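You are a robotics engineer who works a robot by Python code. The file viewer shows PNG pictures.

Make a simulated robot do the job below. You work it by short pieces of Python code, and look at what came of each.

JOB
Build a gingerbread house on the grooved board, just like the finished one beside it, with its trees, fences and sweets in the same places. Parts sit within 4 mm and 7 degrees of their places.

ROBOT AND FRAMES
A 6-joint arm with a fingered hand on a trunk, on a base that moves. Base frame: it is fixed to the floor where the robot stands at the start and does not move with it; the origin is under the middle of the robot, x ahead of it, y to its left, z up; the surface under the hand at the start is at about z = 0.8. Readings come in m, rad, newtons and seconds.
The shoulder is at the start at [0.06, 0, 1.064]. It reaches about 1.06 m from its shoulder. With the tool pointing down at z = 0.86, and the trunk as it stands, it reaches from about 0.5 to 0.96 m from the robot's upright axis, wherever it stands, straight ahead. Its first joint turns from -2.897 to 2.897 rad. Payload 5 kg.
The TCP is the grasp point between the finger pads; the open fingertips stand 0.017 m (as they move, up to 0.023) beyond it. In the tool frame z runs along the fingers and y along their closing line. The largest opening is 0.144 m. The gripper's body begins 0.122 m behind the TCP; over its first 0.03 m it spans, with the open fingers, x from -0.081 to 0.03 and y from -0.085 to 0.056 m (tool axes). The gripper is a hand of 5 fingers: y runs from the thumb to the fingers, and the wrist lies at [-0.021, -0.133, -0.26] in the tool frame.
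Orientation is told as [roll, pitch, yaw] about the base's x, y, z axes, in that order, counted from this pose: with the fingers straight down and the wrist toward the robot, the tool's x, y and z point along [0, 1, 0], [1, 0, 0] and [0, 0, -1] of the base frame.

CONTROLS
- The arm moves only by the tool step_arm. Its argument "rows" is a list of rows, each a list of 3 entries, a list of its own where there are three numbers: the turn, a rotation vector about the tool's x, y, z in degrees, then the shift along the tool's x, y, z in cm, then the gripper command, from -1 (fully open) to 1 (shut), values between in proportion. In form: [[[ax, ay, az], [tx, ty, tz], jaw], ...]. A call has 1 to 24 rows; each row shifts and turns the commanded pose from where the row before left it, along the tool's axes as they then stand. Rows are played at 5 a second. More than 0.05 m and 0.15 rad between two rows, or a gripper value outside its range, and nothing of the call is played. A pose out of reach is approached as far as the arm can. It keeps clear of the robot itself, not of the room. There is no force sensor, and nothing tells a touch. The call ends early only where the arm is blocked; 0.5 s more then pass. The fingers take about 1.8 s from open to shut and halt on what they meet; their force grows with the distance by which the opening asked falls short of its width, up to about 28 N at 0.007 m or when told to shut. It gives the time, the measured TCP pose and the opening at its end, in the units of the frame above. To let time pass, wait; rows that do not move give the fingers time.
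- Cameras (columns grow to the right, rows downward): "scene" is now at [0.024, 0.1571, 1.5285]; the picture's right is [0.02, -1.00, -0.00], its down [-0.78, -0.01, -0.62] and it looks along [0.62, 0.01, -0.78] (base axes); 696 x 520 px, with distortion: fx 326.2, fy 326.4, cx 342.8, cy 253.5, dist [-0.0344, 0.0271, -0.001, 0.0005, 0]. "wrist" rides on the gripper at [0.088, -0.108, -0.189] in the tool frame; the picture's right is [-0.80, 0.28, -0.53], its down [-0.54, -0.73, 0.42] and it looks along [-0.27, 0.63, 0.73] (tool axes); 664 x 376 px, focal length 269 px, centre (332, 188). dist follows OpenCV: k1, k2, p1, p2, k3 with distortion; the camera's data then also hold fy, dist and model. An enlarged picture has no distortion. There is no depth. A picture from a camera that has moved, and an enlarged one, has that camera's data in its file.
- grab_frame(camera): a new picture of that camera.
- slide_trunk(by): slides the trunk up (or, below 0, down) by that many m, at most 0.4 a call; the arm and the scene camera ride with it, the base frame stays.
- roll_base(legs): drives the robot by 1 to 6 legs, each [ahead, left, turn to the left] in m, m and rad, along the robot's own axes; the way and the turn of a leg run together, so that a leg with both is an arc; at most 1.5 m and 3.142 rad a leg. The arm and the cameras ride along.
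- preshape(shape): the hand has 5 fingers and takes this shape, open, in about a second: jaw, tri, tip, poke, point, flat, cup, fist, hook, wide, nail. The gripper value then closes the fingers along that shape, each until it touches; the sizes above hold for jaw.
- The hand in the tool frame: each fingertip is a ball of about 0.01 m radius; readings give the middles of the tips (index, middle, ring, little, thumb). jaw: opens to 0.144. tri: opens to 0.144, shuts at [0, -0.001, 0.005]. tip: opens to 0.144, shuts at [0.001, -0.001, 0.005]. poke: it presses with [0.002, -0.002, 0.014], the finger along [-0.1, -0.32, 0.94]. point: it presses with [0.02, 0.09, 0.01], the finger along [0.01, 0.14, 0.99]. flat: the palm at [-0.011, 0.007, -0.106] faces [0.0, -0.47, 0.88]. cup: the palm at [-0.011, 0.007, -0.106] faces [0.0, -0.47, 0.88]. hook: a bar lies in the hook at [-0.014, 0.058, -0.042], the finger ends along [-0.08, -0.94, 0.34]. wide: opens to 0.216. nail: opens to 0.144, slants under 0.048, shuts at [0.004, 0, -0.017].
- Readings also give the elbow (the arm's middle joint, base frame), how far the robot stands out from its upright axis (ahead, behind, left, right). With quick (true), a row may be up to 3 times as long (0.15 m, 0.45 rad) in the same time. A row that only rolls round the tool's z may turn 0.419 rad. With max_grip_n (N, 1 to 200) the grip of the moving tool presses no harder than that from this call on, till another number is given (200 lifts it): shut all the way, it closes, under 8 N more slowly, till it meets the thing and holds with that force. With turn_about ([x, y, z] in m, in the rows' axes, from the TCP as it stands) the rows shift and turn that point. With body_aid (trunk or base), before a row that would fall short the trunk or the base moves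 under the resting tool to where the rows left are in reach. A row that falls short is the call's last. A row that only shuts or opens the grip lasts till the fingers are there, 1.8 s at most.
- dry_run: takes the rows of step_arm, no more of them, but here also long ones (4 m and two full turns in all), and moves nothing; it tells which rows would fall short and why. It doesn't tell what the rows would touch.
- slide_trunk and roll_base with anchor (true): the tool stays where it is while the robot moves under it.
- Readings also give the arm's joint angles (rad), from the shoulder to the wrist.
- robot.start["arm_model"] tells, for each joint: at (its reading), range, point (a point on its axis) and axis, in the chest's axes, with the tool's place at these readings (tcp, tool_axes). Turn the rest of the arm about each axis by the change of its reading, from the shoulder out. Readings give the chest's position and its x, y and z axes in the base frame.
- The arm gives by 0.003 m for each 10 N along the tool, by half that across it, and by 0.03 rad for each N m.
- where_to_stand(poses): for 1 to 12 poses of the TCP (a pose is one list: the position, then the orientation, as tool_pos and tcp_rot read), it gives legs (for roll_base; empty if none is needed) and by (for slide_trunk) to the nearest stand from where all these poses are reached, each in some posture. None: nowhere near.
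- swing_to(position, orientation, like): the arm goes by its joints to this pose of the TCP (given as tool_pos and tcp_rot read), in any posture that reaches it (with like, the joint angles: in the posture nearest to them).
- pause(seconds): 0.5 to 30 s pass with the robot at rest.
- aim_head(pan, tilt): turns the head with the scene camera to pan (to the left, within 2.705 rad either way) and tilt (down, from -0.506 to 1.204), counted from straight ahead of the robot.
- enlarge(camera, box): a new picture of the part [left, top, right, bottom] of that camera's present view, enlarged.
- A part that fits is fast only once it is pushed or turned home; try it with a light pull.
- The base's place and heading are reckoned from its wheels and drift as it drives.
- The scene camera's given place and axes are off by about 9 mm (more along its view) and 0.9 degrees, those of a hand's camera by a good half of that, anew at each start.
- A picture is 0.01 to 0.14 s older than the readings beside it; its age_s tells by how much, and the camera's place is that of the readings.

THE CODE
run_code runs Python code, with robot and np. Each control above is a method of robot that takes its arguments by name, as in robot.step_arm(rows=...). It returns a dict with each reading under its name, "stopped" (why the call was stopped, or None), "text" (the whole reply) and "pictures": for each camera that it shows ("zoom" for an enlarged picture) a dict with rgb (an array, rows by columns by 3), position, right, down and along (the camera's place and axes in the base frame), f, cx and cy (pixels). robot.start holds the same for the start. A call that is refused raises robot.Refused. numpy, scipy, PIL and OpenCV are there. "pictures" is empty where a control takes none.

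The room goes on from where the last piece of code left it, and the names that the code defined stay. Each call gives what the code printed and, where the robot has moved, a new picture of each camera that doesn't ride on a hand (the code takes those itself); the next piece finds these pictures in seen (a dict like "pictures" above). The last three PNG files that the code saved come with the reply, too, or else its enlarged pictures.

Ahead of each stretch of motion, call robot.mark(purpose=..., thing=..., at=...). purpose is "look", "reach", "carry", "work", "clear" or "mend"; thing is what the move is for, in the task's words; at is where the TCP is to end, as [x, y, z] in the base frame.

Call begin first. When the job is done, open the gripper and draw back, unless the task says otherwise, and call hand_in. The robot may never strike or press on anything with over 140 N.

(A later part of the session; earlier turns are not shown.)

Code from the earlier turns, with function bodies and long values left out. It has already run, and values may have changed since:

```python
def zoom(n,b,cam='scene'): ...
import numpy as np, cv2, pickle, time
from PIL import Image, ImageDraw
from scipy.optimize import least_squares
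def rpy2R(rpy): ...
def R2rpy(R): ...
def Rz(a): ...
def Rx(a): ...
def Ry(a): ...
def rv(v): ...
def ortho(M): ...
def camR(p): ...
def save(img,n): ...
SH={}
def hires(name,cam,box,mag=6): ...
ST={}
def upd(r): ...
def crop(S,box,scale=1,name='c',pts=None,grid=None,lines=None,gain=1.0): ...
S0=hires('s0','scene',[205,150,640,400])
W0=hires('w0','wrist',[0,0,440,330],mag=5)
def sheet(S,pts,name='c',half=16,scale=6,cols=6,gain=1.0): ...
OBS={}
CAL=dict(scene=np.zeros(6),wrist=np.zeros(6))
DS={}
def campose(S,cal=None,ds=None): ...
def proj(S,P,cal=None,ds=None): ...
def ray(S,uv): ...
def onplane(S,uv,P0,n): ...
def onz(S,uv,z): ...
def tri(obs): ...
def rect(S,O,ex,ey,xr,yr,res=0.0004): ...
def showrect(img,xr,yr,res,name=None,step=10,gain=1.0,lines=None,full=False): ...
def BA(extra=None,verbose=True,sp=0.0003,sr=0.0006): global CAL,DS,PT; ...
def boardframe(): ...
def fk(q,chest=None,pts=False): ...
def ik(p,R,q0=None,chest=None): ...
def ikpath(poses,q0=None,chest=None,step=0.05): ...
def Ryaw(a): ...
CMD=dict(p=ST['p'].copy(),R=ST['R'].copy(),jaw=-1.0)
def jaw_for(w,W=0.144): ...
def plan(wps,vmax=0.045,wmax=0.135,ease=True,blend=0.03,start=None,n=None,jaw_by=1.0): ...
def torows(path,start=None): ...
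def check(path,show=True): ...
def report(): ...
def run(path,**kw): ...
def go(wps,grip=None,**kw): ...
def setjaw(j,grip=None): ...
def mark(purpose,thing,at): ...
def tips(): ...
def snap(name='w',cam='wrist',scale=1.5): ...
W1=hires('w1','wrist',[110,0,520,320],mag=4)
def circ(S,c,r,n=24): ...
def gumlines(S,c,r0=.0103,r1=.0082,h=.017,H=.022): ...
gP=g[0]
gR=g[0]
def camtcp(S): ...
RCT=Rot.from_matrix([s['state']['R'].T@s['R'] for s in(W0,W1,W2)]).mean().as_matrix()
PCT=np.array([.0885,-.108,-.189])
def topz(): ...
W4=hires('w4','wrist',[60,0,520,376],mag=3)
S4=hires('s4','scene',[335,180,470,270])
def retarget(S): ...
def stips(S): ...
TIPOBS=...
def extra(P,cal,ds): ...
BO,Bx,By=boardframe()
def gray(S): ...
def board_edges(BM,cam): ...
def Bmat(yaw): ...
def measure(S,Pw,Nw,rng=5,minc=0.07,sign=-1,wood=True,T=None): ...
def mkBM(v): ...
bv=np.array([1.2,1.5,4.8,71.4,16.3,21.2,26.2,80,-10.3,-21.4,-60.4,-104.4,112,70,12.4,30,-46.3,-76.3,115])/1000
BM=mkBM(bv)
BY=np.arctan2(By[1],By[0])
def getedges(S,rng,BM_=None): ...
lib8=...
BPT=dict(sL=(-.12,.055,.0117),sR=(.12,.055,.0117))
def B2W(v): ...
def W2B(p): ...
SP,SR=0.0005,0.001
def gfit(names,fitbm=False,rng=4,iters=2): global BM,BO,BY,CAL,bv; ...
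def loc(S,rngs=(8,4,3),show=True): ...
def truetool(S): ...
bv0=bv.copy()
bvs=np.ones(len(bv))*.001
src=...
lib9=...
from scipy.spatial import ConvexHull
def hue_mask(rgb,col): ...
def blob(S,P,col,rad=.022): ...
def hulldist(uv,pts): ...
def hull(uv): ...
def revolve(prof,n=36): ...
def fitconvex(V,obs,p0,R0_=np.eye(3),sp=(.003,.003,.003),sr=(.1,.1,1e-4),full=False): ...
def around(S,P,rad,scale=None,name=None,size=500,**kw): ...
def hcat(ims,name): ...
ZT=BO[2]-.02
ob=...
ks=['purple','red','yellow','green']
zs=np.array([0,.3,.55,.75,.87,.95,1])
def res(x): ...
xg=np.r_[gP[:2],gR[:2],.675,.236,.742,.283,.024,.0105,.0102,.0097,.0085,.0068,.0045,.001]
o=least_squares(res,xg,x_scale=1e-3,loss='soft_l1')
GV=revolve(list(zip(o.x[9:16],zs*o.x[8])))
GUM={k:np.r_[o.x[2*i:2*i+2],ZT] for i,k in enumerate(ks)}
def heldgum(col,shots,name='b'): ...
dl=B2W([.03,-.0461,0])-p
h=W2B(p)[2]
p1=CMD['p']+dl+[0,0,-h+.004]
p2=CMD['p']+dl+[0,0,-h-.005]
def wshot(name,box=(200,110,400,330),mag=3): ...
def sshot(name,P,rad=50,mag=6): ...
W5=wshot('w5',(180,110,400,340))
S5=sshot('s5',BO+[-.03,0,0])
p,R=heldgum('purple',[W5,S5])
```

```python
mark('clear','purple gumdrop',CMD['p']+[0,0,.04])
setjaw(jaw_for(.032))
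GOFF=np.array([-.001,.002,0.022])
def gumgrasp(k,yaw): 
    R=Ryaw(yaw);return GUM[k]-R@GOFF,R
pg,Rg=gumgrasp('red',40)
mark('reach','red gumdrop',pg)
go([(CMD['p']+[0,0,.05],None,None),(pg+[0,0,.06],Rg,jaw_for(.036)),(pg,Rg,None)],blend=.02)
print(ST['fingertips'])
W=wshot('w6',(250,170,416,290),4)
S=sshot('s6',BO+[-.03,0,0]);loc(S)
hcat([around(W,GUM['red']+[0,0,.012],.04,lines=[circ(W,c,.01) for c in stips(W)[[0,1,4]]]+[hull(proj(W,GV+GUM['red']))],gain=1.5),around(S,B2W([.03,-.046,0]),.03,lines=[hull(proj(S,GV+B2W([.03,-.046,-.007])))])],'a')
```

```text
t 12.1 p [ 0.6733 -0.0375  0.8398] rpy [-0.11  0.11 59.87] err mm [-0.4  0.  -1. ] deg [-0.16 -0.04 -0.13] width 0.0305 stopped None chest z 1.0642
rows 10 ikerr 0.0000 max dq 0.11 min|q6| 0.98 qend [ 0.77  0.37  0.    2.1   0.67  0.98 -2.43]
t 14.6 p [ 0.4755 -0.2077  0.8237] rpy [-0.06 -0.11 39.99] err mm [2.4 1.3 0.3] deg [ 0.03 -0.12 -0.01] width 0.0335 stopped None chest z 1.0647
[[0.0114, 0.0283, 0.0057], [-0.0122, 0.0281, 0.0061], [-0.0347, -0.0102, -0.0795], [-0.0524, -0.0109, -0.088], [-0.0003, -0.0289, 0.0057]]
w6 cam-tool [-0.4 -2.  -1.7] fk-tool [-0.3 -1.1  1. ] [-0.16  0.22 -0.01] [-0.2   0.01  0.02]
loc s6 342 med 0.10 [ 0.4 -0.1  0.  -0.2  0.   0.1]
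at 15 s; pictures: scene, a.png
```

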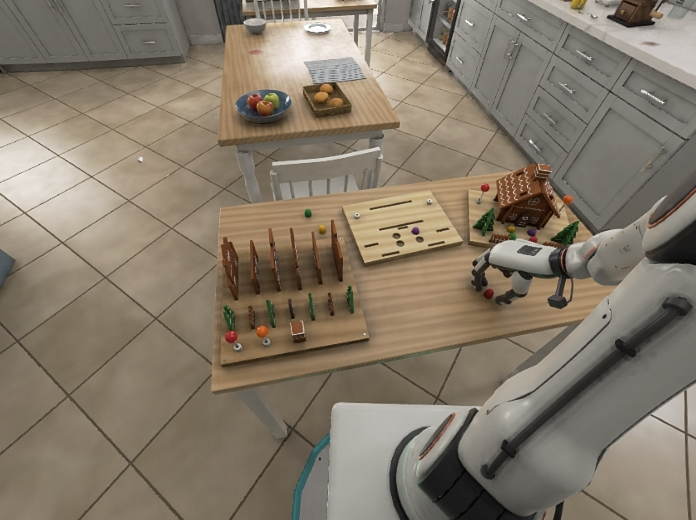

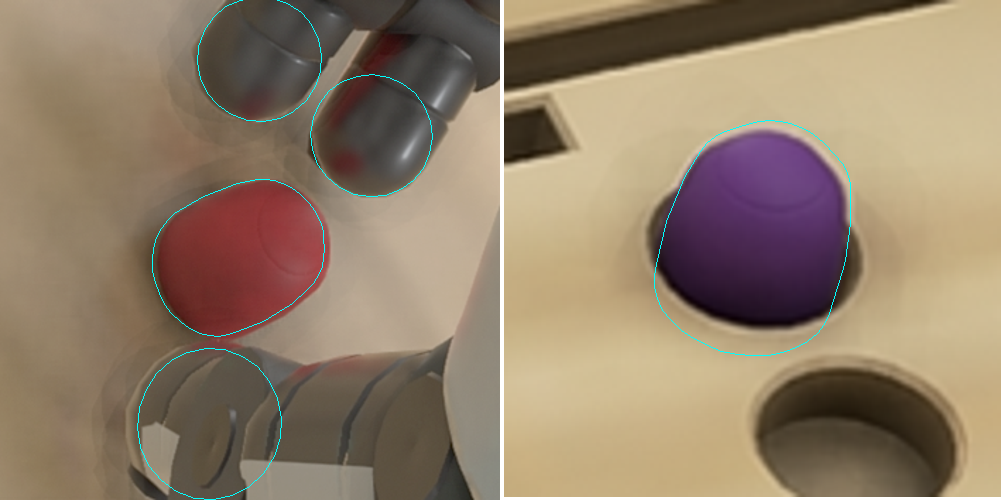

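```python
setjaw(1.0,grip=6);print(ST['fingertips'])
def gumhover(k,xy,yaw,via=None,nm='7'):
    Rh=Ryaw(yaw);ph=B2W([xy[0],xy[1],.010])-Rh@np.array([-.0015,.002,.0225])
    mark('carry',k+' gumdrop',ph-[0,0,.015])
    go((via or [(CMD['p']+[0,0,.055],None,None)])+[(ph+[0,0,.04],Rh,None),(ph,Rh,None)],blend=.02)
    W=wshot('w'+nm,(180,60,400,340));loc(W);S=sshot('s'+nm,BO+[-.03,0,0]);loc(S)
    return heldgum(k,[W,S])
p,R=gumhover('red',(.03,-.076),110)
```

```text
t 15.9 p [ 0.4747 -0.2078  0.8215] rpy [-0.17  0.   39.99] err mm [ 1.6  1.2 -1.9] deg [-0.13 -0.11 -0.01] width 0.0092 stopped None chest z 1.0647
[[0.0131, 0.0115, 0.0057], [-0.0134, 0.0152, 0.0061], [-0.0349, -0.0097, -0.0806], [-0.0519, -0.0102, -0.0896], [0.0007, -0.0181, 0.004]]
rows 13 ikerr 0.0000 max dq 0.12 min|q6| 0.98 qend [ 0.25  0.85  0.    1.2  -0.05  1.82 -2.89]
t 19.0 p [ 0.6484 -0.0476  0.8528] rpy [  0.06   0.23 109.78] err mm [ 1.4  0.8 -1.1] deg [-0.24 -0.02 -0.22] width 0.0076 stopped None chest z 1.0635
w7 cam-tool [0.4 0.8 0.4] fk-tool [ 0.  -1.8  2.3] [-0.14 -0.05  0.12] [-0.04 -0.16 -0.05]
loc w7 115 med 0.11 [-0.5  0.2  0.4  0.4  0.6  0.2]
loc s7 289 med 0.10 [ 0.3 -0.   0.1 -0.2 -0.1  0. ]
base in board [ 33.3697 -75.6301  13.5958] tilt [0.7 5. ] in tool [-0.1155 -1.5765 17.798 ]
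at 19 s; pictures: scene, b.png
```

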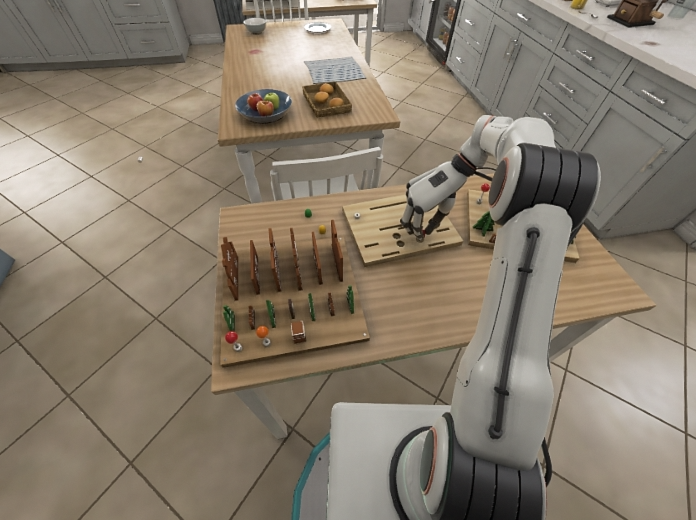

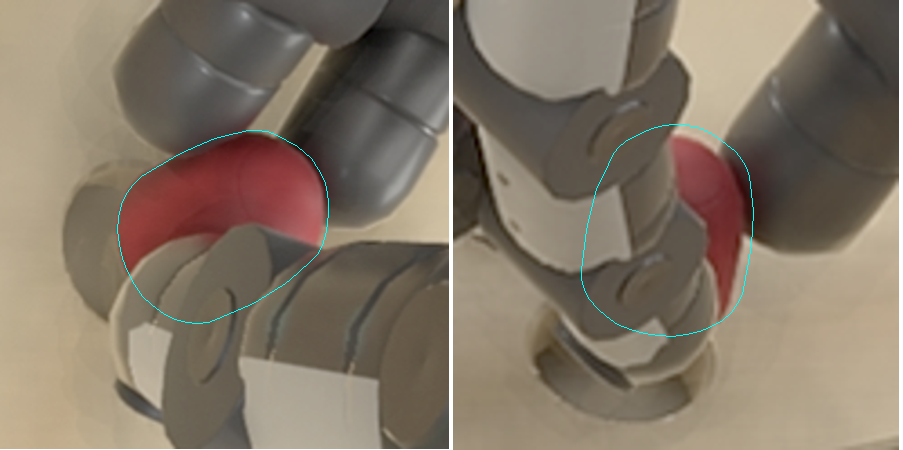

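```python
W=SH['w7'];S=SH['s7']
tp,tR=truetool(W);print(tp,ST['p'],CMD['p'],ST['fingertips'])
def fit2(V,obs,p0,sp,sr=(.07,.07,1e-4)):
    O=[]
    for S,pts in obs:
        c=pts.mean(0);h=ConvexHull(pts);D=pts@h.equations[:,:2].T+h.equations[:,2];onh=D.max(1)>-1.0;n=h.equations[D.argmax(1),:2]
        q=(pts+4*n).astype(int);col=S['rgb'][q[:,1],q[:,0]].astype(float)+1
        free=onh&(col[:,2]/col[:,0]<.8)&(col[:,1]/col[:,0]>.7)&(col[:,0]>55)
        O.append((S,pts,free))
    def res(x):
        Pw=p0+x[:3]+V@rv(x[3:]).T;r=[x/np.r_[sp,sr]]
        for S,pts,free in O:
            d=hulldist(proj(S,Pw),pts)+.5
            r.append(np.where(free,np.arctan(d/2)*2,np.maximum(d,0))/1.5)
        return np.concatenate(r)
    o=least_squares(res,np.zeros(6),x_scale=[1e-3]*3+[.05]*3);x=o.x
    print('sd',np.sqrt(np.diag(np.linalg.pinv(o.jac.T@o.jac)))[:3].round(4))
    return p0+x[:3],rv(x[3:]),O
def heldgum(col,shots,name='b',z=.022):
    tp,tR=truetool(shots[0]);p0=tp+tR@[-.0015,.001,z]
    p,R,O=fit2(GV,[(S,blob(S,p0+[0,0,.01],col)) for S in shots],p0,(.002,.002,.001))
    hcat([around(S,p+[0,0,.01],.03,size=450,lines=[hull(proj(S,p+GV@R.T))],pts=pts[fr][::3],gain=1.6) for S,pts,fr in O],name)
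    print('base in board',W2B(p)*1000,'tilt',np.degrees(R[:2,2]).round(1),'in tool',(p-tp)@tR*1000)
    return p,R
heldgum('purple',[W4,S4],'a',z=.024)
p,R=heldgum('red',[W,S])
```

```text
[ 0.6479 -0.0476  0.8541] [ 0.6484 -0.0476  0.8528] [ 0.647  -0.0484  0.8539] [[0.0122, 0.0121, 0.0062], [-0.0118, 0.0146, 0.0064], [-0.0346, -0.0061, -0.0926], [-0.0541, -0.0078, -0.0992], [-0.0011, -0.0174, 0.004]]
sd [0.0003 0.0003 0.0005]
base in board [ 29.9211 -50.5924  11.518 ] tilt [2.2 5. ] in tool [-2.167   1.7159 24.208 ]
sd [0.0002 0.0003 0.0003]
base in board [ 32.7344 -75.2272  12.948 ] tilt [-1.   3.7] in tool [-1.0397 -1.0949 19.794 ]
at 19 s; pictures: a.png, b.png
```

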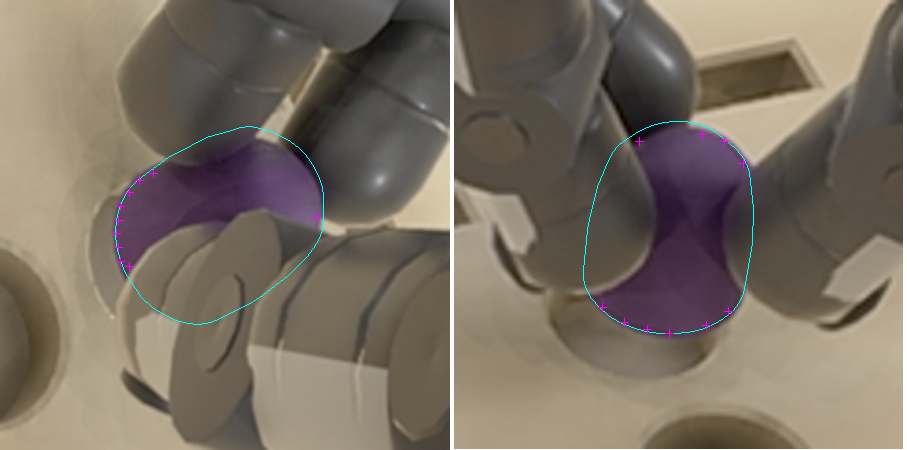

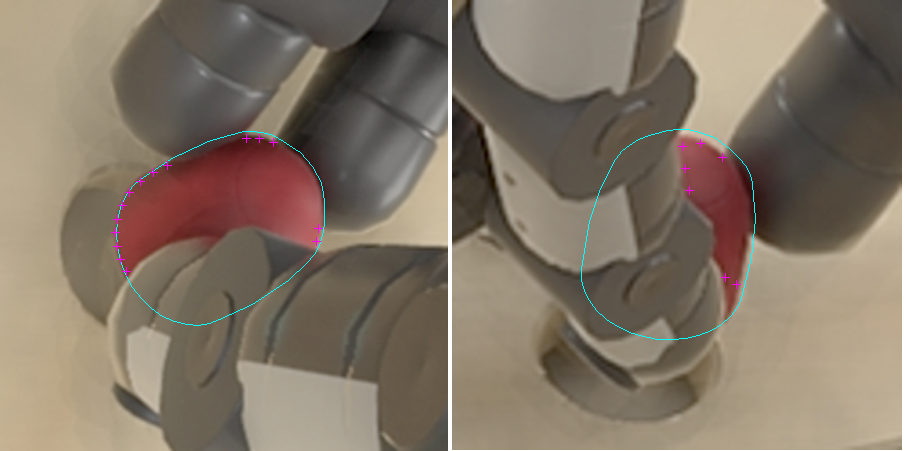

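```python
def guminsert(k,xy,p,depth,nm):
    dl=B2W([xy[0],xy[1],0])-p;dl[2]=0;h=W2B(p)[2]
    p1=CMD['p']+dl+[0,0,-h+.004];p2=CMD['p']+dl+[0,0,-h-depth]
    mark('carry',k+' gumdrop',p2)
    run([((CMD['p']+dl*.85+[0,0,-(h-.004)*.4]),CMD['R'],1.),(p1,CMD['R'],1.),((p1+p2)/2,CMD['R'],1.),(p2,CMD['R'],1.)])
    W=wshot('w'+nm,(180,60,400,340));loc(W);S=sshot('s'+nm,BO+[-.03,0,0]);loc(S)
    c=B2W([xy[0],xy[1],0]);t=np.linspace(0,2*np.pi,33)[:,None];ring=c+.0122*(np.cos(t)*[1,0,0]+np.sin(t)*[0,1,0])
    hcat([around(s,c+[0,0,.008],.03,size=450,lines=[hull(proj(s,c-[0,0,depth]+GV)),proj(s,ring)],gain=1.6) for s in(W,S)],'a')
guminsert('red',(.03,-.0761),p+Bx*-.0004,.003,'8')
```

```text
t 20.2 p [ 0.6474 -0.0452  0.8378] rpy [  0.06   0.23 109.66] err mm [ 1.9  1.2 -0.2] deg [-0.24 -0.02 -0.34] width 0.0086 stopped None chest z 1.0635
w8 cam-tool [0.2 0.2 0.8] fk-tool [-0.5  0.3  0.7] [-0.17 -0.15  0.12] [-0.03 -0.15  0.09]
loc w8 105 med 0.14 [-0.8 -0.2  0.4  0.2  0.3  0.1]
loc s8 269 med 0.10 [ 0.1  0.   0.1 -0.2 -0.1  0.1]
at 20 s; pictures: scene, a.png
```

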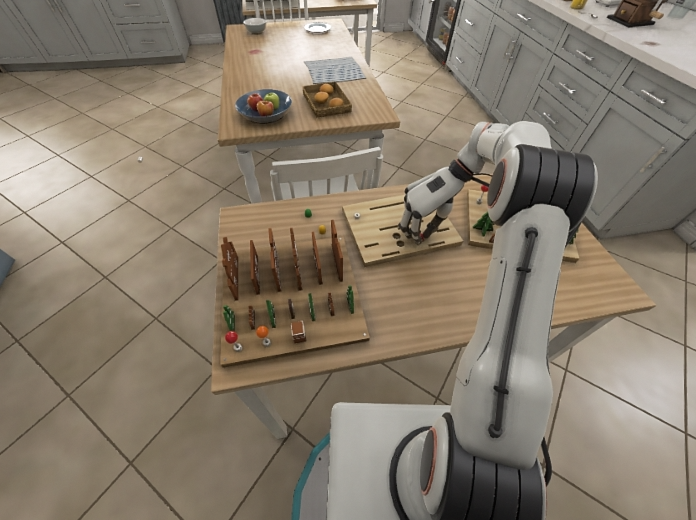

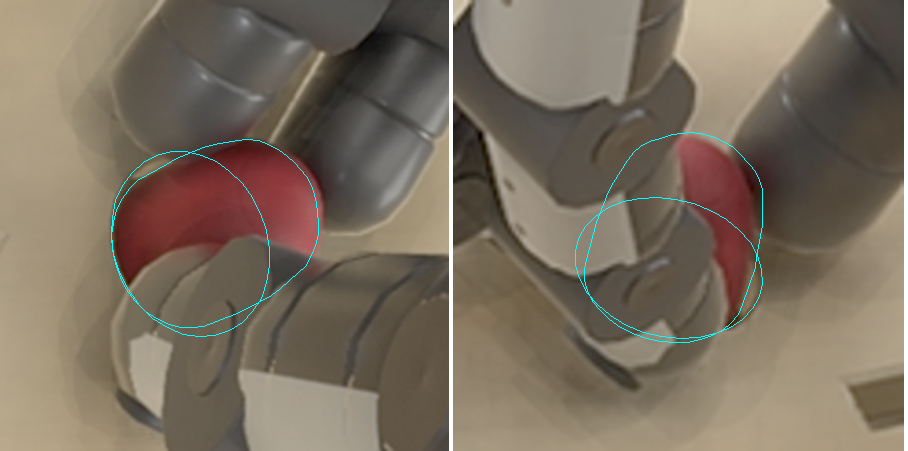

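```python
mark('clear','red gumdrop',CMD['p']+[0,0,.04])
setjaw(jaw_for(.032))
pg,Rg=gumgrasp('yellow',100)
mark('reach','yellow gumdrop',pg)
go([(CMD['p']+[0,0,.06],None,None),(np.array([.70,.12,.92]),Rg,jaw_for(.036)),(pg+[0.003,0,.085],Rg,None)],blend=.03)
W9=hires('w9','wrist',[0,0,500,376],mag=3);retarget(W9)
S9=sshot('s9',BO+[-.03,0,0]);loc(S9)
crop(W9,[0,0,*W9['rgb'].shape[1::-1]],.9,'a',grid=100,lines=[hull(proj(W9,GV+GUM[k])) for k in('yellow','green')],gain=1.3)
around(S9,B2W([.03,-.06,0]),.05,name='b',lines=[hull(proj(S9,GV+B2W([.03,-.076,-.008])))])
```

```text
t 21.9 p [ 0.6476 -0.045   0.8379] rpy [ -0.06   0.23 109.78] err mm [ 2.1  1.4 -0.1] deg [-0.2  -0.13 -0.22] width 0.0306 stopped None chest z 1.0635
rows 10 ikerr 0.0000 max dq 0.11 min|q6| 1.53 qend [-0.16  0.81  0.    1.13  0.23  1.53 -2.26]
t 24.7 p [0.6888 0.2404 0.9092] rpy [  0.17   0.06 100.04] err mm [1.1 2.9 0.8] deg [-0.09  0.16  0.04] width 0.0333 stopped None chest z 1.0636
w9 cam-tool [ 0.4  1.4 -2.3] fk-tool [-1.5  0.1  0.3] [-0.19  0.05  0.02] [ 0.02 -0.08 -0.04]
loc s9 242 med 0.09 [ 0.2 -0.   0.  -0.2 -0.1  0.1]
at 25 s; pictures: scene, a.png, b.png
```

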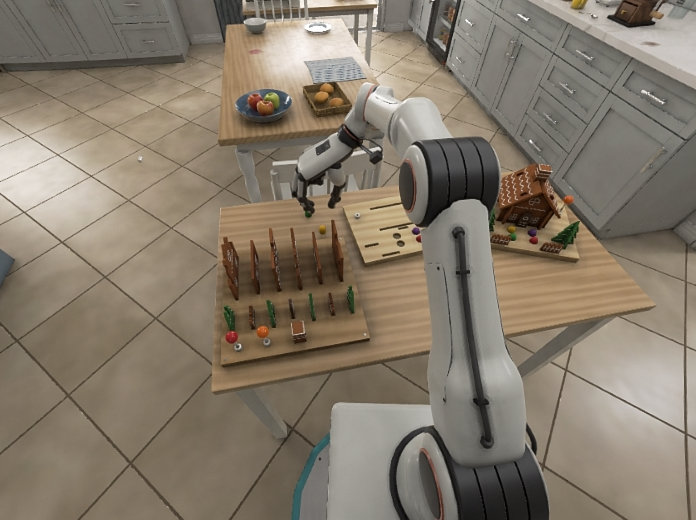

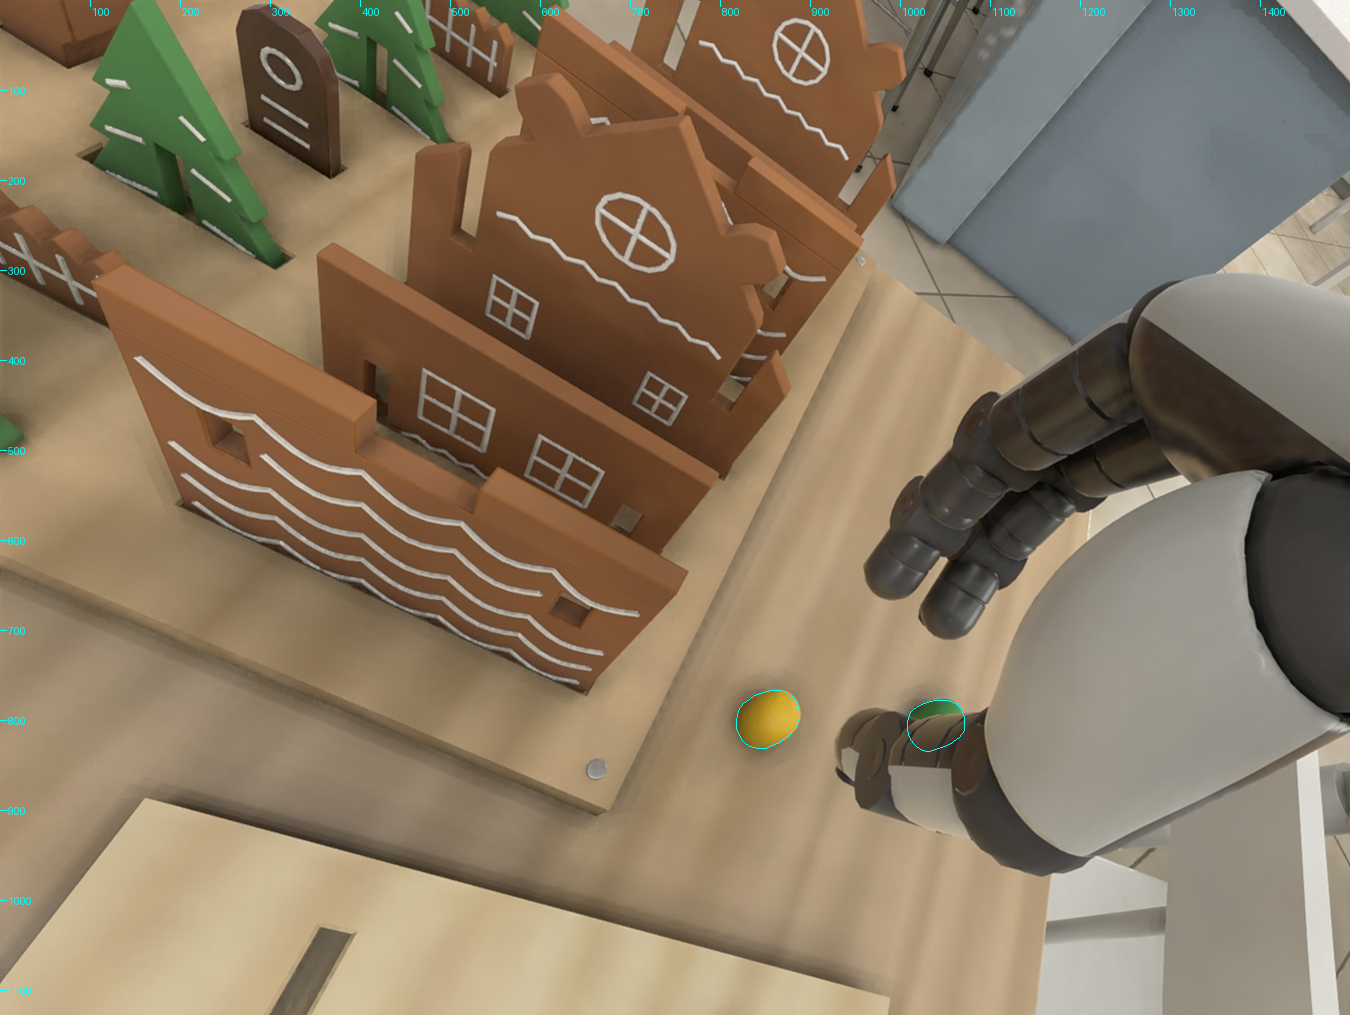

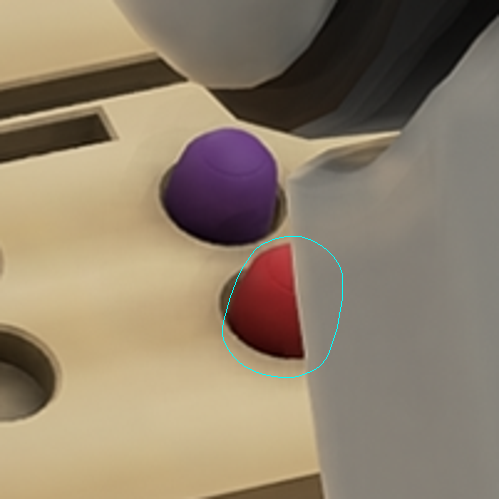

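```python
W9h=hires('w9h','wrist',[0,0,345,310],mag=5);retarget(W9h)
pg=pg-[.001,.0015,0]
mark('reach','yellow gumdrop',pg)
go([(pg,None,None)],vmax=.035)
setjaw(1.0,grip=6);print(ST['fingertips'])
W=wshot('w10',(250,170,416,290),4)
around(W,GUM['yellow']+[0,0,.012],.04,name='a',lines=[hull(proj(W,GV+GUM['yellow']))],gain=1.5)
assert ST['width']>.004
p,R=gumhover('yellow',(-.03,-.046),100,via=[(CMD['p']+[0.005,-.005,.06],None,None),(np.array([.70,.11,.895]),None,None)],nm='11')
```

```text
w9h cam-tool [ 0.4  1.4 -2.3] fk-tool [-1.5  0.1  0.3] [-0.19  0.05  0.02] [ 0.02 -0.08 -0.04]
rows 4 ikerr 0.0000 max dq 0.05 min|q6| 1.38 qend [-0.16  0.9   0.    1.19  0.32  1.38 -2.31]
t 25.9 p [0.6847 0.2356 0.8224] rpy [  0.29   0.06 100.04] err mm [ 1.  -0.4 -1. ] deg [-0.11  0.27  0.04] width 0.0333 stopped None chest z 1.0636
t 27.2 p [0.6848 0.2357 0.8228] rpy [  0.17   0.06 100.04] err mm [ 1.1 -0.3 -0.6] deg [-0.09  0.16  0.04] width 0.0096 stopped None chest z 1.0636
[[0.013, 0.0149, 0.006], [-0.0121, 0.0153, 0.0057], [-0.0352, -0.0104, -0.0805], [-0.0511, -0.0108, -0.0898], [-0.0005, -0.0181, 0.0038]]
w10 cam-tool [ 1.3  2.4 -0.1] fk-tool [-1.   0.9  1.9] [-0.17  0.   -0.03] [ 0.08 -0.13 -0.05]
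rows 9 ikerr 0.0000 max dq 0.08 min|q6| 1.39 qend [ 0.17  0.78  0.    1.32  0.14  1.6  -2.63]
t 29.9 p [0.6593 0.0172 0.8547] rpy [  0.17  -0.06 100.04] err mm [ 1.5 -0.7  0.8] deg [0.03 0.18 0.04] width 0.0099 stopped None chest z 1.0651
w11 cam-tool [ 0.2  1.3 -0.9] fk-tool [0.5 0.4 2.1] [-0.21  0.13 -0.02] [-0.09 -0.08 -0.14]
loc w11 142 med 0.12 [-0.7 -0.3 -0.2 -0.5  0.4 -0.1]
loc s11 250 med 0.11 [ 0.2 -0.   0.1 -0.1 -0.   0.1]
sd [0.0002 0.0003 0.0003]
base in board [-26.1674 -48.499   13.7648] tilt [4.1 5. ] in tool [ 1.2518 -1.3465 19.617 ]
at 30 s; pictures: scene, a.png, b.png
```

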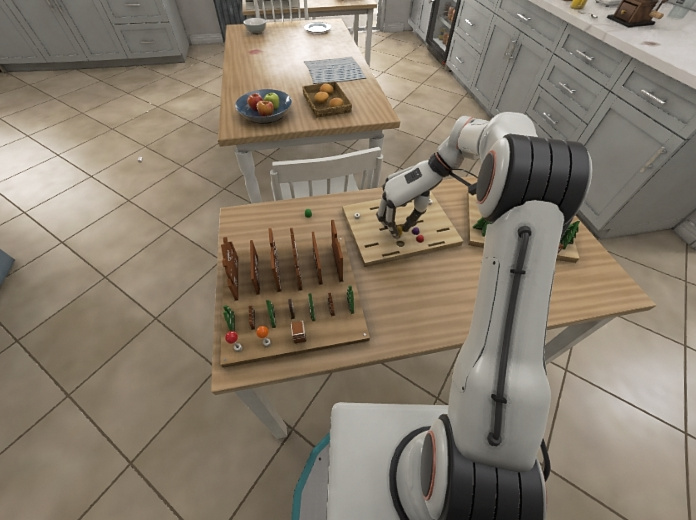

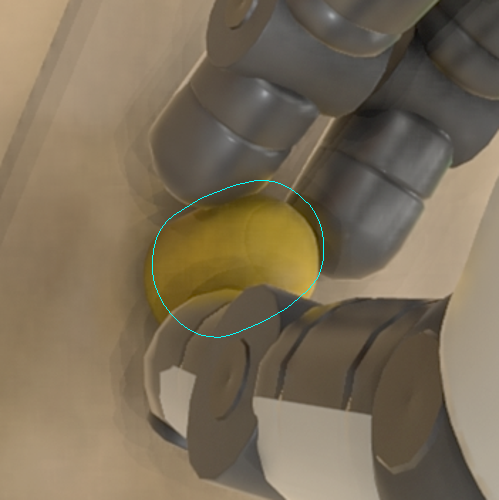

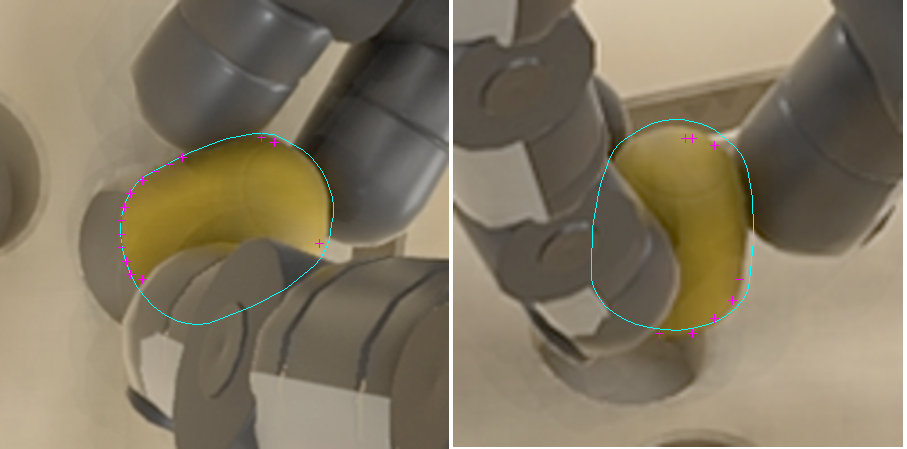

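```python
guminsert('yellow',(-.03,-.0461),B2W([-.0266,-.0483,.0135]),.003,'12')
```

```text
t 31.2 p [0.6592 0.0233 0.8407] rpy [ 0.06 -0.06 99.98] err mm [0.3 1.5 3.3] deg [ 0.05  0.07 -0.02] width 0.0106 stopped None chest z 1.0652
w12 cam-tool [ 0.7  0.1 -0.4] fk-tool [2.3 0.1 3.1] [-0.15  0.03  0.11] [-0.04 -0.15 -0.04]
loc w12 135 med 0.13 [-0.4 -0.2  0.1  0.1  0.6 -0.8]
loc s12 239 med 0.10 [ 0.1  0.   0.1 -0.1 -0.2  0. ]
at 31 s; pictures: scene, a.png
```

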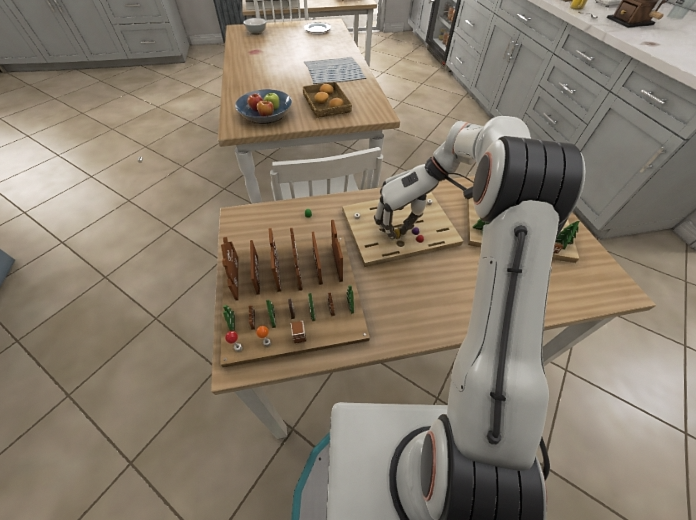

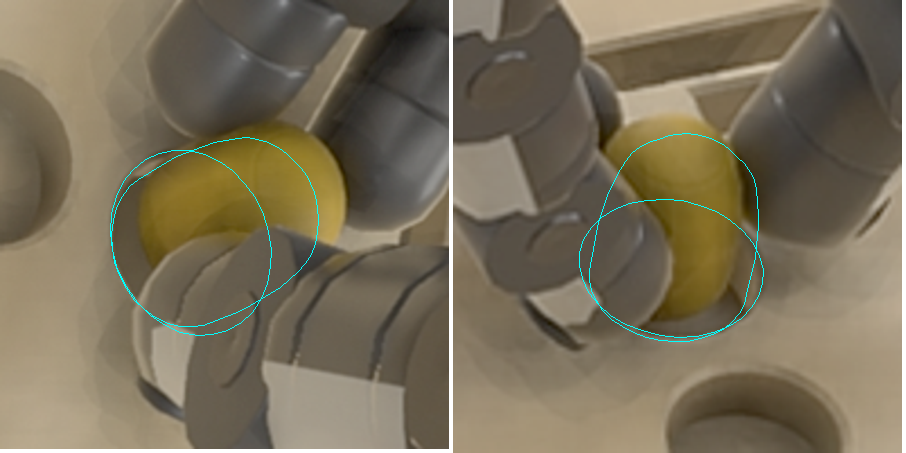

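```python
for a in ('w4','w5','w7','w8','w11','w12'):
    tp,tR=truetool(SH[a]);st=SH[a]['state'];print(a,(W2B(tp)*1000).round(1),'read',(W2B(st['p'])*1000).round(1),'fk',(W2B(fk(np.array(st['joint angles']),st['chest position'])[0])*1000).round(1),np.degrees(R2rpy(tR)).round(2),st['chest position'])
print(W2B(CMD['p'])*1000,ST['fingertips'])
p,R=heldgum('yellow',[SH['w12'],SH['s12']],z=.020)
```

```text
w4 [ 29.4 -53.3  35.7] read [ 29.8 -53.5  35.6] fk [ 29.8 -53.6  36.8] [-0.12  0.2  59.89] [0.0014, 0.0001, 1.0642]
w5 [ 29.3 -48.4  20. ] read [ 29.3 -48.9  18.6] fk [ 29.4 -48.4  20.6] [-0.1   0.19 59.95] [0.0015, 0.0001, 1.0642]
w7 [ 31.6 -76.3  32.7] read [ 31.7 -75.8  31.4] fk [ 33.5 -76.3  33.6] [  0.03   0.27 109.81] [0.0015, -0.0004, 1.0635]
w8 [ 28.9 -77.   17.3] read [ 29.1 -76.1  16.4] fk [ 28.8 -76.4  17. ] [ -0.     0.31 109.74] [0.0015, -0.0004, 1.0635]
w11 [-27.4 -47.   33.4] read [-27.1 -46.5  33.3] fk [-27.3 -45.9  35.4] [ 0.23  0.06 99.98] [0.0024, 0.0008, 1.0651]
w12 [-32.6 -44.3  20.3] read [-32.9 -44.8  19.3] fk [-32.4 -42.5  22.4] [ 0.06  0.   99.96] [0.0019, 0.0007, 1.0652]
[-31.596  -45.5308  16.    ] [[0.0117, 0.0126, 0.0056], [-0.0125, 0.0147, 0.0049], [-0.0352, -0.0073, -0.0894], [-0.0524, -0.0096, -0.0984], [-0.0005, -0.0181, 0.0038]]
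sd [0.0002 0.0005 0.0003]
base in board [-30.4548 -46.1398   1.9323] tilt [2.6 5.9] in tool [ 1.548  -2.3715 18.3444]
at 31 s; pictures: b.png
```

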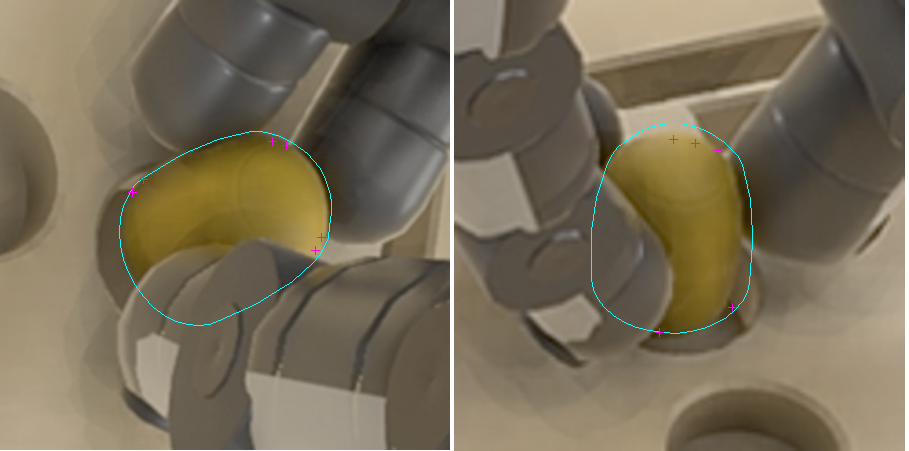

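```python
Bx,By=Bmat(BY)[:,0],Bmat(BY)[:,1]
c=CMD['p'].copy();d=Bx*.0018-By*.0005
mark('mend','yellow gumdrop',c+d)
run([(c+d*.5+[0,0,.004],CMD['R'],1.),(c+d+[0,0,.004],CMD['R'],1.),(c+d+[0,0,.002],CMD['R'],1.),(c+d,CMD['R'],1.)])
def gumcheck(xy,nm,depth=.003):
    W=wshot('w'+nm,(180,60,400,340));loc(W);S=sshot('s'+nm,BO+[-.03,0,0]);loc(S)
    print('tool',(W2B(truetool(W)[0])*1000).round(1),'cmd',(W2B(CMD['p'])*1000).round(1))
    c=B2W([xy[0],xy[1],0]);t=np.linspace(0,2*np.pi,33)[:,None];ring=c+.0122*(np.cos(t)*[1,0,0]+np.sin(t)*[0,1,0])
    hcat([around(s,c+[0,0,.008],.03,size=450,lines=[hull(proj(s,c-[0,0,depth]+GV)),proj(s,ring)],gain=1.6) for s in(W,S)],'a')
gumcheck((-.03,-.0461),'13')
```

```text
t 32.5 p [0.6596 0.0189 0.8377] rpy [  0.17   0.06 100.04] err mm [ 0.6 -1.   0.3] deg [-0.09  0.16  0.04] width 0.0094 stopped None chest z 1.0651
w13 cam-tool [ 0.9  1.6 -0.6] fk-tool [0.8 1.7 2. ] [-0.25  0.15 -0.09] [-0.    0.01 -0.16]
loc w13 136 med 0.14 [-0.5  0.5  0.1  0.4  0.6  0.1]
loc s13 241 med 0.11 [ 0.2 -0.   0.1 -0.2 -0.1  0. ]
tool [-30.2 -45.3  16.9] cmd [-29.8 -46.   16. ]
at 32 s; pictures: scene, a.png
```

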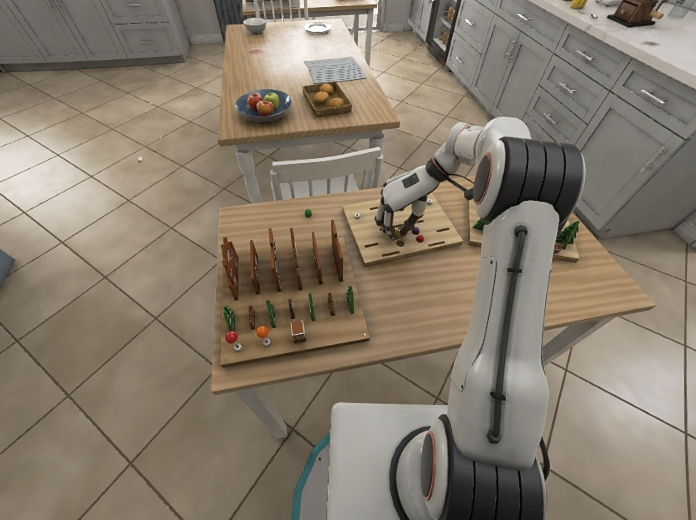

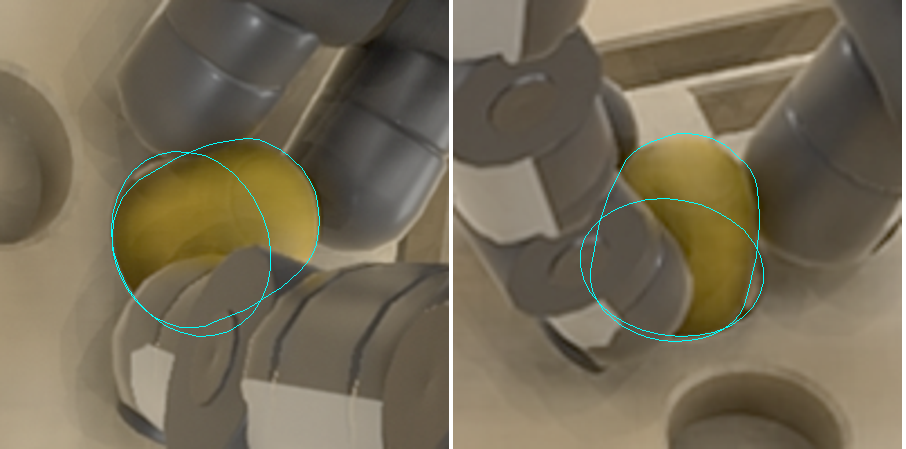

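```python
mark('clear','yellow gumdrop',CMD['p']+[0,0,.04])
setjaw(jaw_for(.032))
pg,Rg=gumgrasp('green',105);pg=pg-[.0008,.0005,-.0005]
mark('reach','green gumdrop',pg)
go([(CMD['p']+[0,0,.06],None,None),(np.array([.72,.13,.90]),Rg,jaw_for(.036)),(pg+[0,0,.05],Rg,None),(pg,None,None)],blend=.025)
W=wshot('w14',(250,170,416,290),4)
around(W,GUM['green']+[0,0,.012],.04,name='a',lines=[circ(W,c,.01) for c in stips(W)[[0,1,4]]]+[hull(proj(W,GV+GUM['green']))],gain=1.5)
print((GUM['green']-W['tp'])@W['tR'])
```

```text
t 34.2 p [0.6596 0.0193 0.8378] rpy [  0.17  -0.06 100.04] err mm [ 0.6 -0.6  0.4] deg [0.03 0.18 0.04] width 0.0306 stopped None chest z 1.0651
rows 11 ikerr 0.0000 max dq 0.18 min|q6| 1.57 qend [-0.21  1.32  0.    0.42  0.1   1.76 -2.26]
t 37.0 p [0.7532 0.2862 0.8233] rpy [  0.11   0.06 105.08] err mm [ 0.3  0.4 -0.6] deg [-0.09  0.1   0.08] width 0.034 stopped None chest z 1.0641
w14 cam-tool [ 0.5  1.2 -1.5] fk-tool [-0.   0.5  1.9] [-0.1   0.06 -0.07] [ 0.04 -0.13 -0.07]
[-0.0012  0.0015  0.022 ]
at 37 s; pictures: scene, a.png
```

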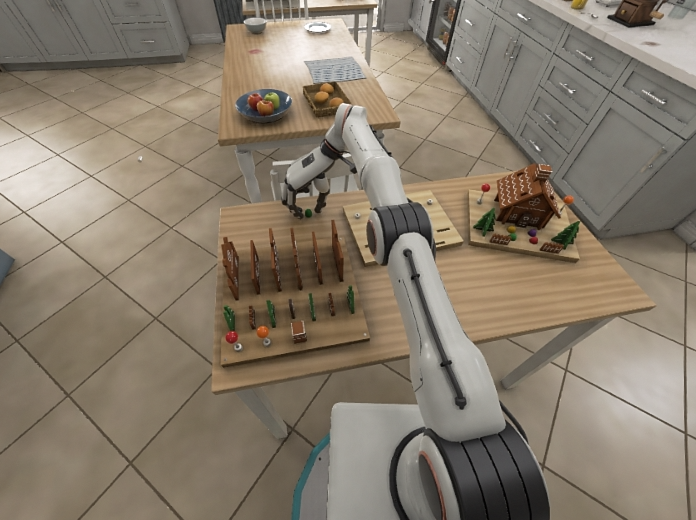

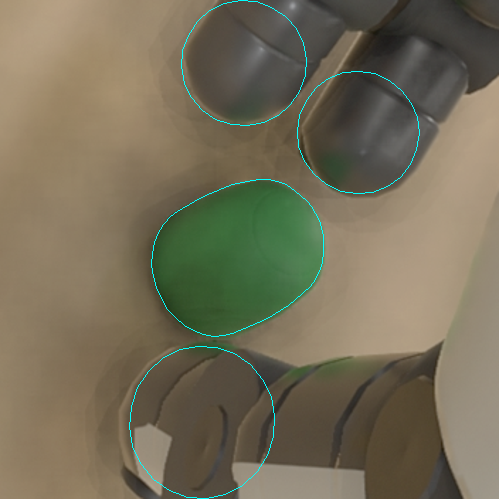

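```python
setjaw(1.0,grip=6);print(ST['fingertips']);assert ST['width']>.004
Rh=Ryaw(108);ph=B2W([-.03,-.0761,.005])-Rh@np.array([-.0005,-.0008,.0205])-[.0008,0,.0006]
mark('carry','green gumdrop',ph-[0,0,.008])
go([(CMD['p']+[0,-.005,.06],None,None),(np.array([.715,.12,.895]),None,None),(ph+[0,0,.05],Rh,None),(ph,Rh,None)],blend=.02)
W=wshot('w15',(180,60,400,340));loc(W);S=sshot('s15',BO+[-.03,0,0]);loc(S)
print('tool',(W2B(truetool(W)[0])*1000).round(1),'cmd',(W2B(CMD['p'])*1000).round(1))
p,R=heldgum('green',[W,S],z=.021)
```

```text
t 39.1 p [0.7527 0.2855 0.8235] rpy [  0.     0.06 105.08] err mm [-0.2 -0.3 -0.4] deg [-0.06 -0.01  0.08] width 0.0088 stopped None chest z 1.0641
[[0.0115, 0.0147, 0.0067], [-0.0134, 0.0158, 0.0055], [-0.035, -0.0094, -0.0879], [-0.0512, -0.0104, -0.097], [-0.0004, -0.0178, 0.0046]]
rows 11 ikerr 0.0000 max dq 0.23 min|q6| 1.65 qend [ 0.17  0.76  0.    1.39  0.08  1.65 -2.77]
t 42.5 p [0.6305 0.0115 0.8456] rpy [  0.06   0.11 108.06] err mm [ 1.9 -0.5 -0.7] deg [-0.13  0.02  0.06] width 0.0089 stopped None chest z 1.0645
w15 cam-tool [ 0.9 -0.6 -0.3] fk-tool [-1.  -0.2  0.9] [-0.06  0.05 -0.04] [ 0.12 -0.04 -0.08]
loc w15 96 med 0.16 [-1.4 -0.2  0.3  0.   0.7  0.8]
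loc s15 226 med 0.10 [ 0.  -0.   0.1 -0.2 -0.1  0.1]
tool [-30.1 -77.4  24.7] cmd [-31.  -77.4  24.9]
sd [0.0002 0.0004 0.0004]
base in board [-27.4672 -78.413    7.9258] tilt [-1.6  8.2] in tool [ 1.0537 -2.5996 16.763 ]
at 43 s; pictures: scene, b.png
```

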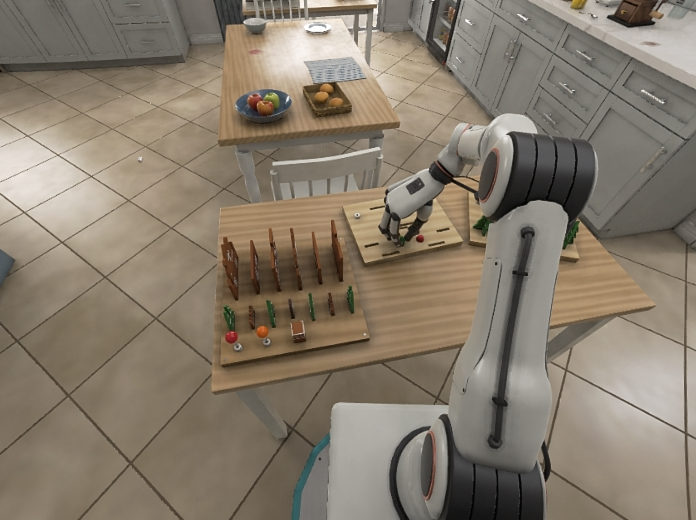

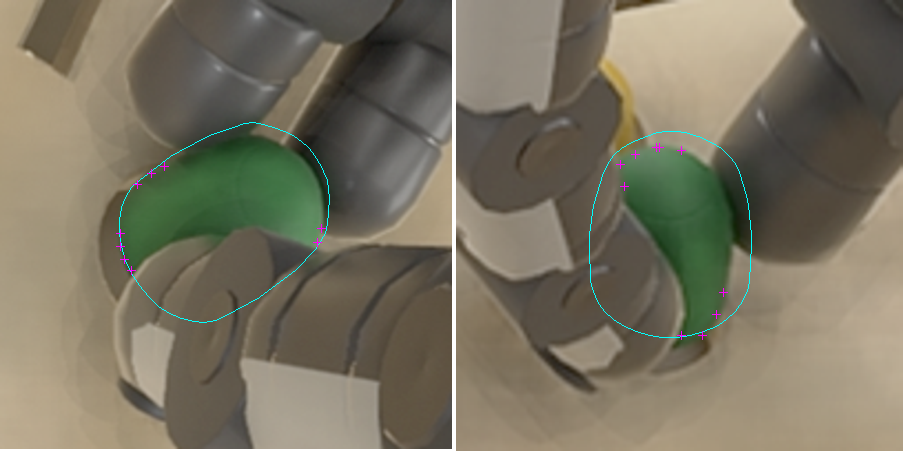

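```python
tp,tR=truetool(W);p=tp+tR@[-.0007,-.0005,.0205];print(W2B(p)*1000)
hcat([around(s,p+[0,0,.01],.03,size=450,lines=[hull(proj(s,p+GV))],gain=1.6) for s in(W,S)],'b')
```

```text
[-29.5955 -76.7067   4.1831]
at 43 s; pictures: b.png
```

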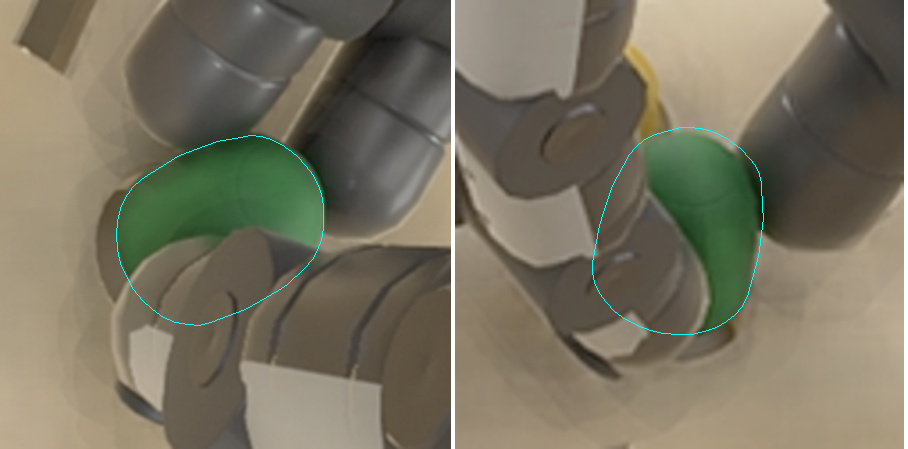

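```python
c=CMD['p'].copy();d=By*.0005
mark('carry','green gumdrop',c+d-[0,0,.0075])
run([(c+d-[0,0,.0035],CMD['R'],1.),(c+d-[0,0,.0075],CMD['R'],1.)])
gumcheck((-.03,-.0761),'16')
```

```text
t 43.4 p [0.6301 0.0115 0.8377] rpy [  0.06   0.23 108.06] err mm [ 1.  -0.6 -1.1] deg [-0.24 -0.02  0.06] width 0.0089 stopped None chest z 1.0645
w16 cam-tool [ 1.2  0.7 -0.6] fk-tool [0.8 1.1 2.6] [0.04 0.22 0.02] [ 0.05 -0.15  0.07]
loc w16 91 med 0.17 [-0.8  0.1 -0.   0.5  1.2 -0.5]
loc s16 218 med 0.12 [ 0.2 -0.   0.1 -0.2 -0.1  0.1]
tool [-31.  -76.2  16.9] cmd [-31.  -76.9  17.4]
at 43 s; pictures: scene, a.png
```

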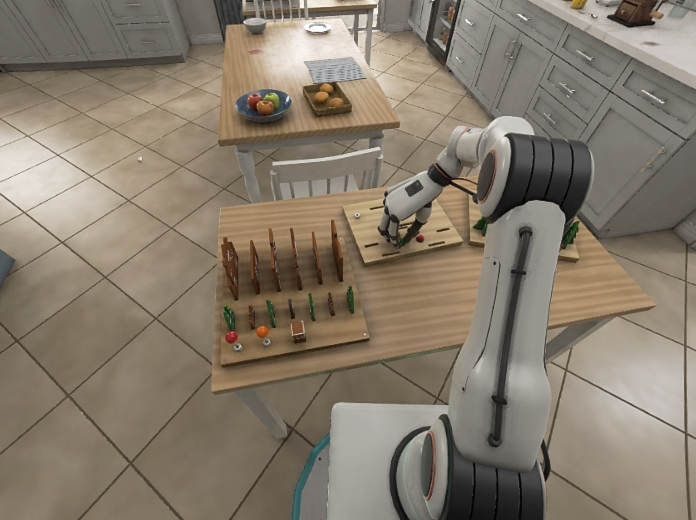

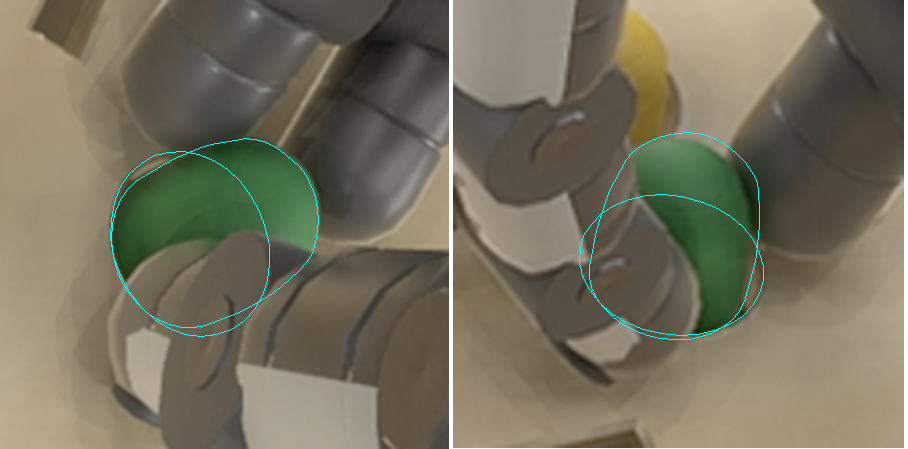

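```python
gfit(['s0','w0','w1','w4','s4','w5','w7','w8','w11','w13','w15','w16'],iters=1)
ZT=BO[2]-.02;ZR=BO[2]-.002
o=dict(scBR=(826.7,537),scFR=(971,1110),scFL=(129,1264),rFR=(1000,1133),rFL=(104,1300),rBR=(843.5,521.7))
sheet(S0,o,'a',half=28,scale=4)
k=5/3/.9
o9=dict(scBR=(596*k,769*k),scBL=(861*k,261*k),rBR=(609*k,810*k),bFL=(146*k,798*k))
sheet(W9h,o9,'b',half=56,scale=2)
print(W9h['rgb'].shape,W9h['cx'],W9h['cy'],W9['cx'],W9['cy'])
```

```text
scene [-8.3556 -4.6831 -5.0878 -2.3649  0.6782 -9.855 ] [1.3 1.  1.  0.9 1.6 1.8]
wrist [-5.6951  3.8877  4.6442  1.4671  5.1631 -6.074 ] [0.6 0.5 0.9 1.2 1.  1.6]
board [0.7121 0.0054 0.821 ] 16.978867503453003 [0.3 0.5 1.1 2.1]
s0 353 med 0.09 [ 0.   0.1 -0.  -0.  -0.2  0.3]
w0 328 med 0.09 [ 0.1 -0.2 -0.1 -0.9 -0.5 -0.1]
w1 162 med 0.12 [-0.2  0.3 -0.1  0.4  0.7  0. ]
w4 215 med 0.10 [ 0.3 -0.2 -0.5 -0.4 -0.4  0.3]
s4 311 med 0.09 [ 0.1  0.1  0.2  0.1 -0.2  0.3]
w5 178 med 0.11 [ 0.2 -0.   0.3  0.1 -0.1  0.3]
w7 117 med 0.10 [0.2 0.2 0.3 0.3 0.1 0. ]
w8 108 med 0.12 [-0.1 -0.2  0.3  0.1 -0.2 -0. ]
w11 151 med 0.13 [-0.1 -0.4 -0.4 -0.7 -0.  -0.2]
w13 139 med 0.16 [ 0.1  0.4 -0.   0.2  0.1 -0. ]
w15 102 med 0.17 [-0.6 -0.2  0.2 -0.1  0.2  0.6]
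w16 95 med 0.19 [-0.1  0.1 -0.2  0.3  0.7 -0.7]
(1550, 1728, 3) 1660.0938967136149 940.0688575899843 996.0178306092126 564.0606240713224
at 43 s; pictures: a.png, b.png
```

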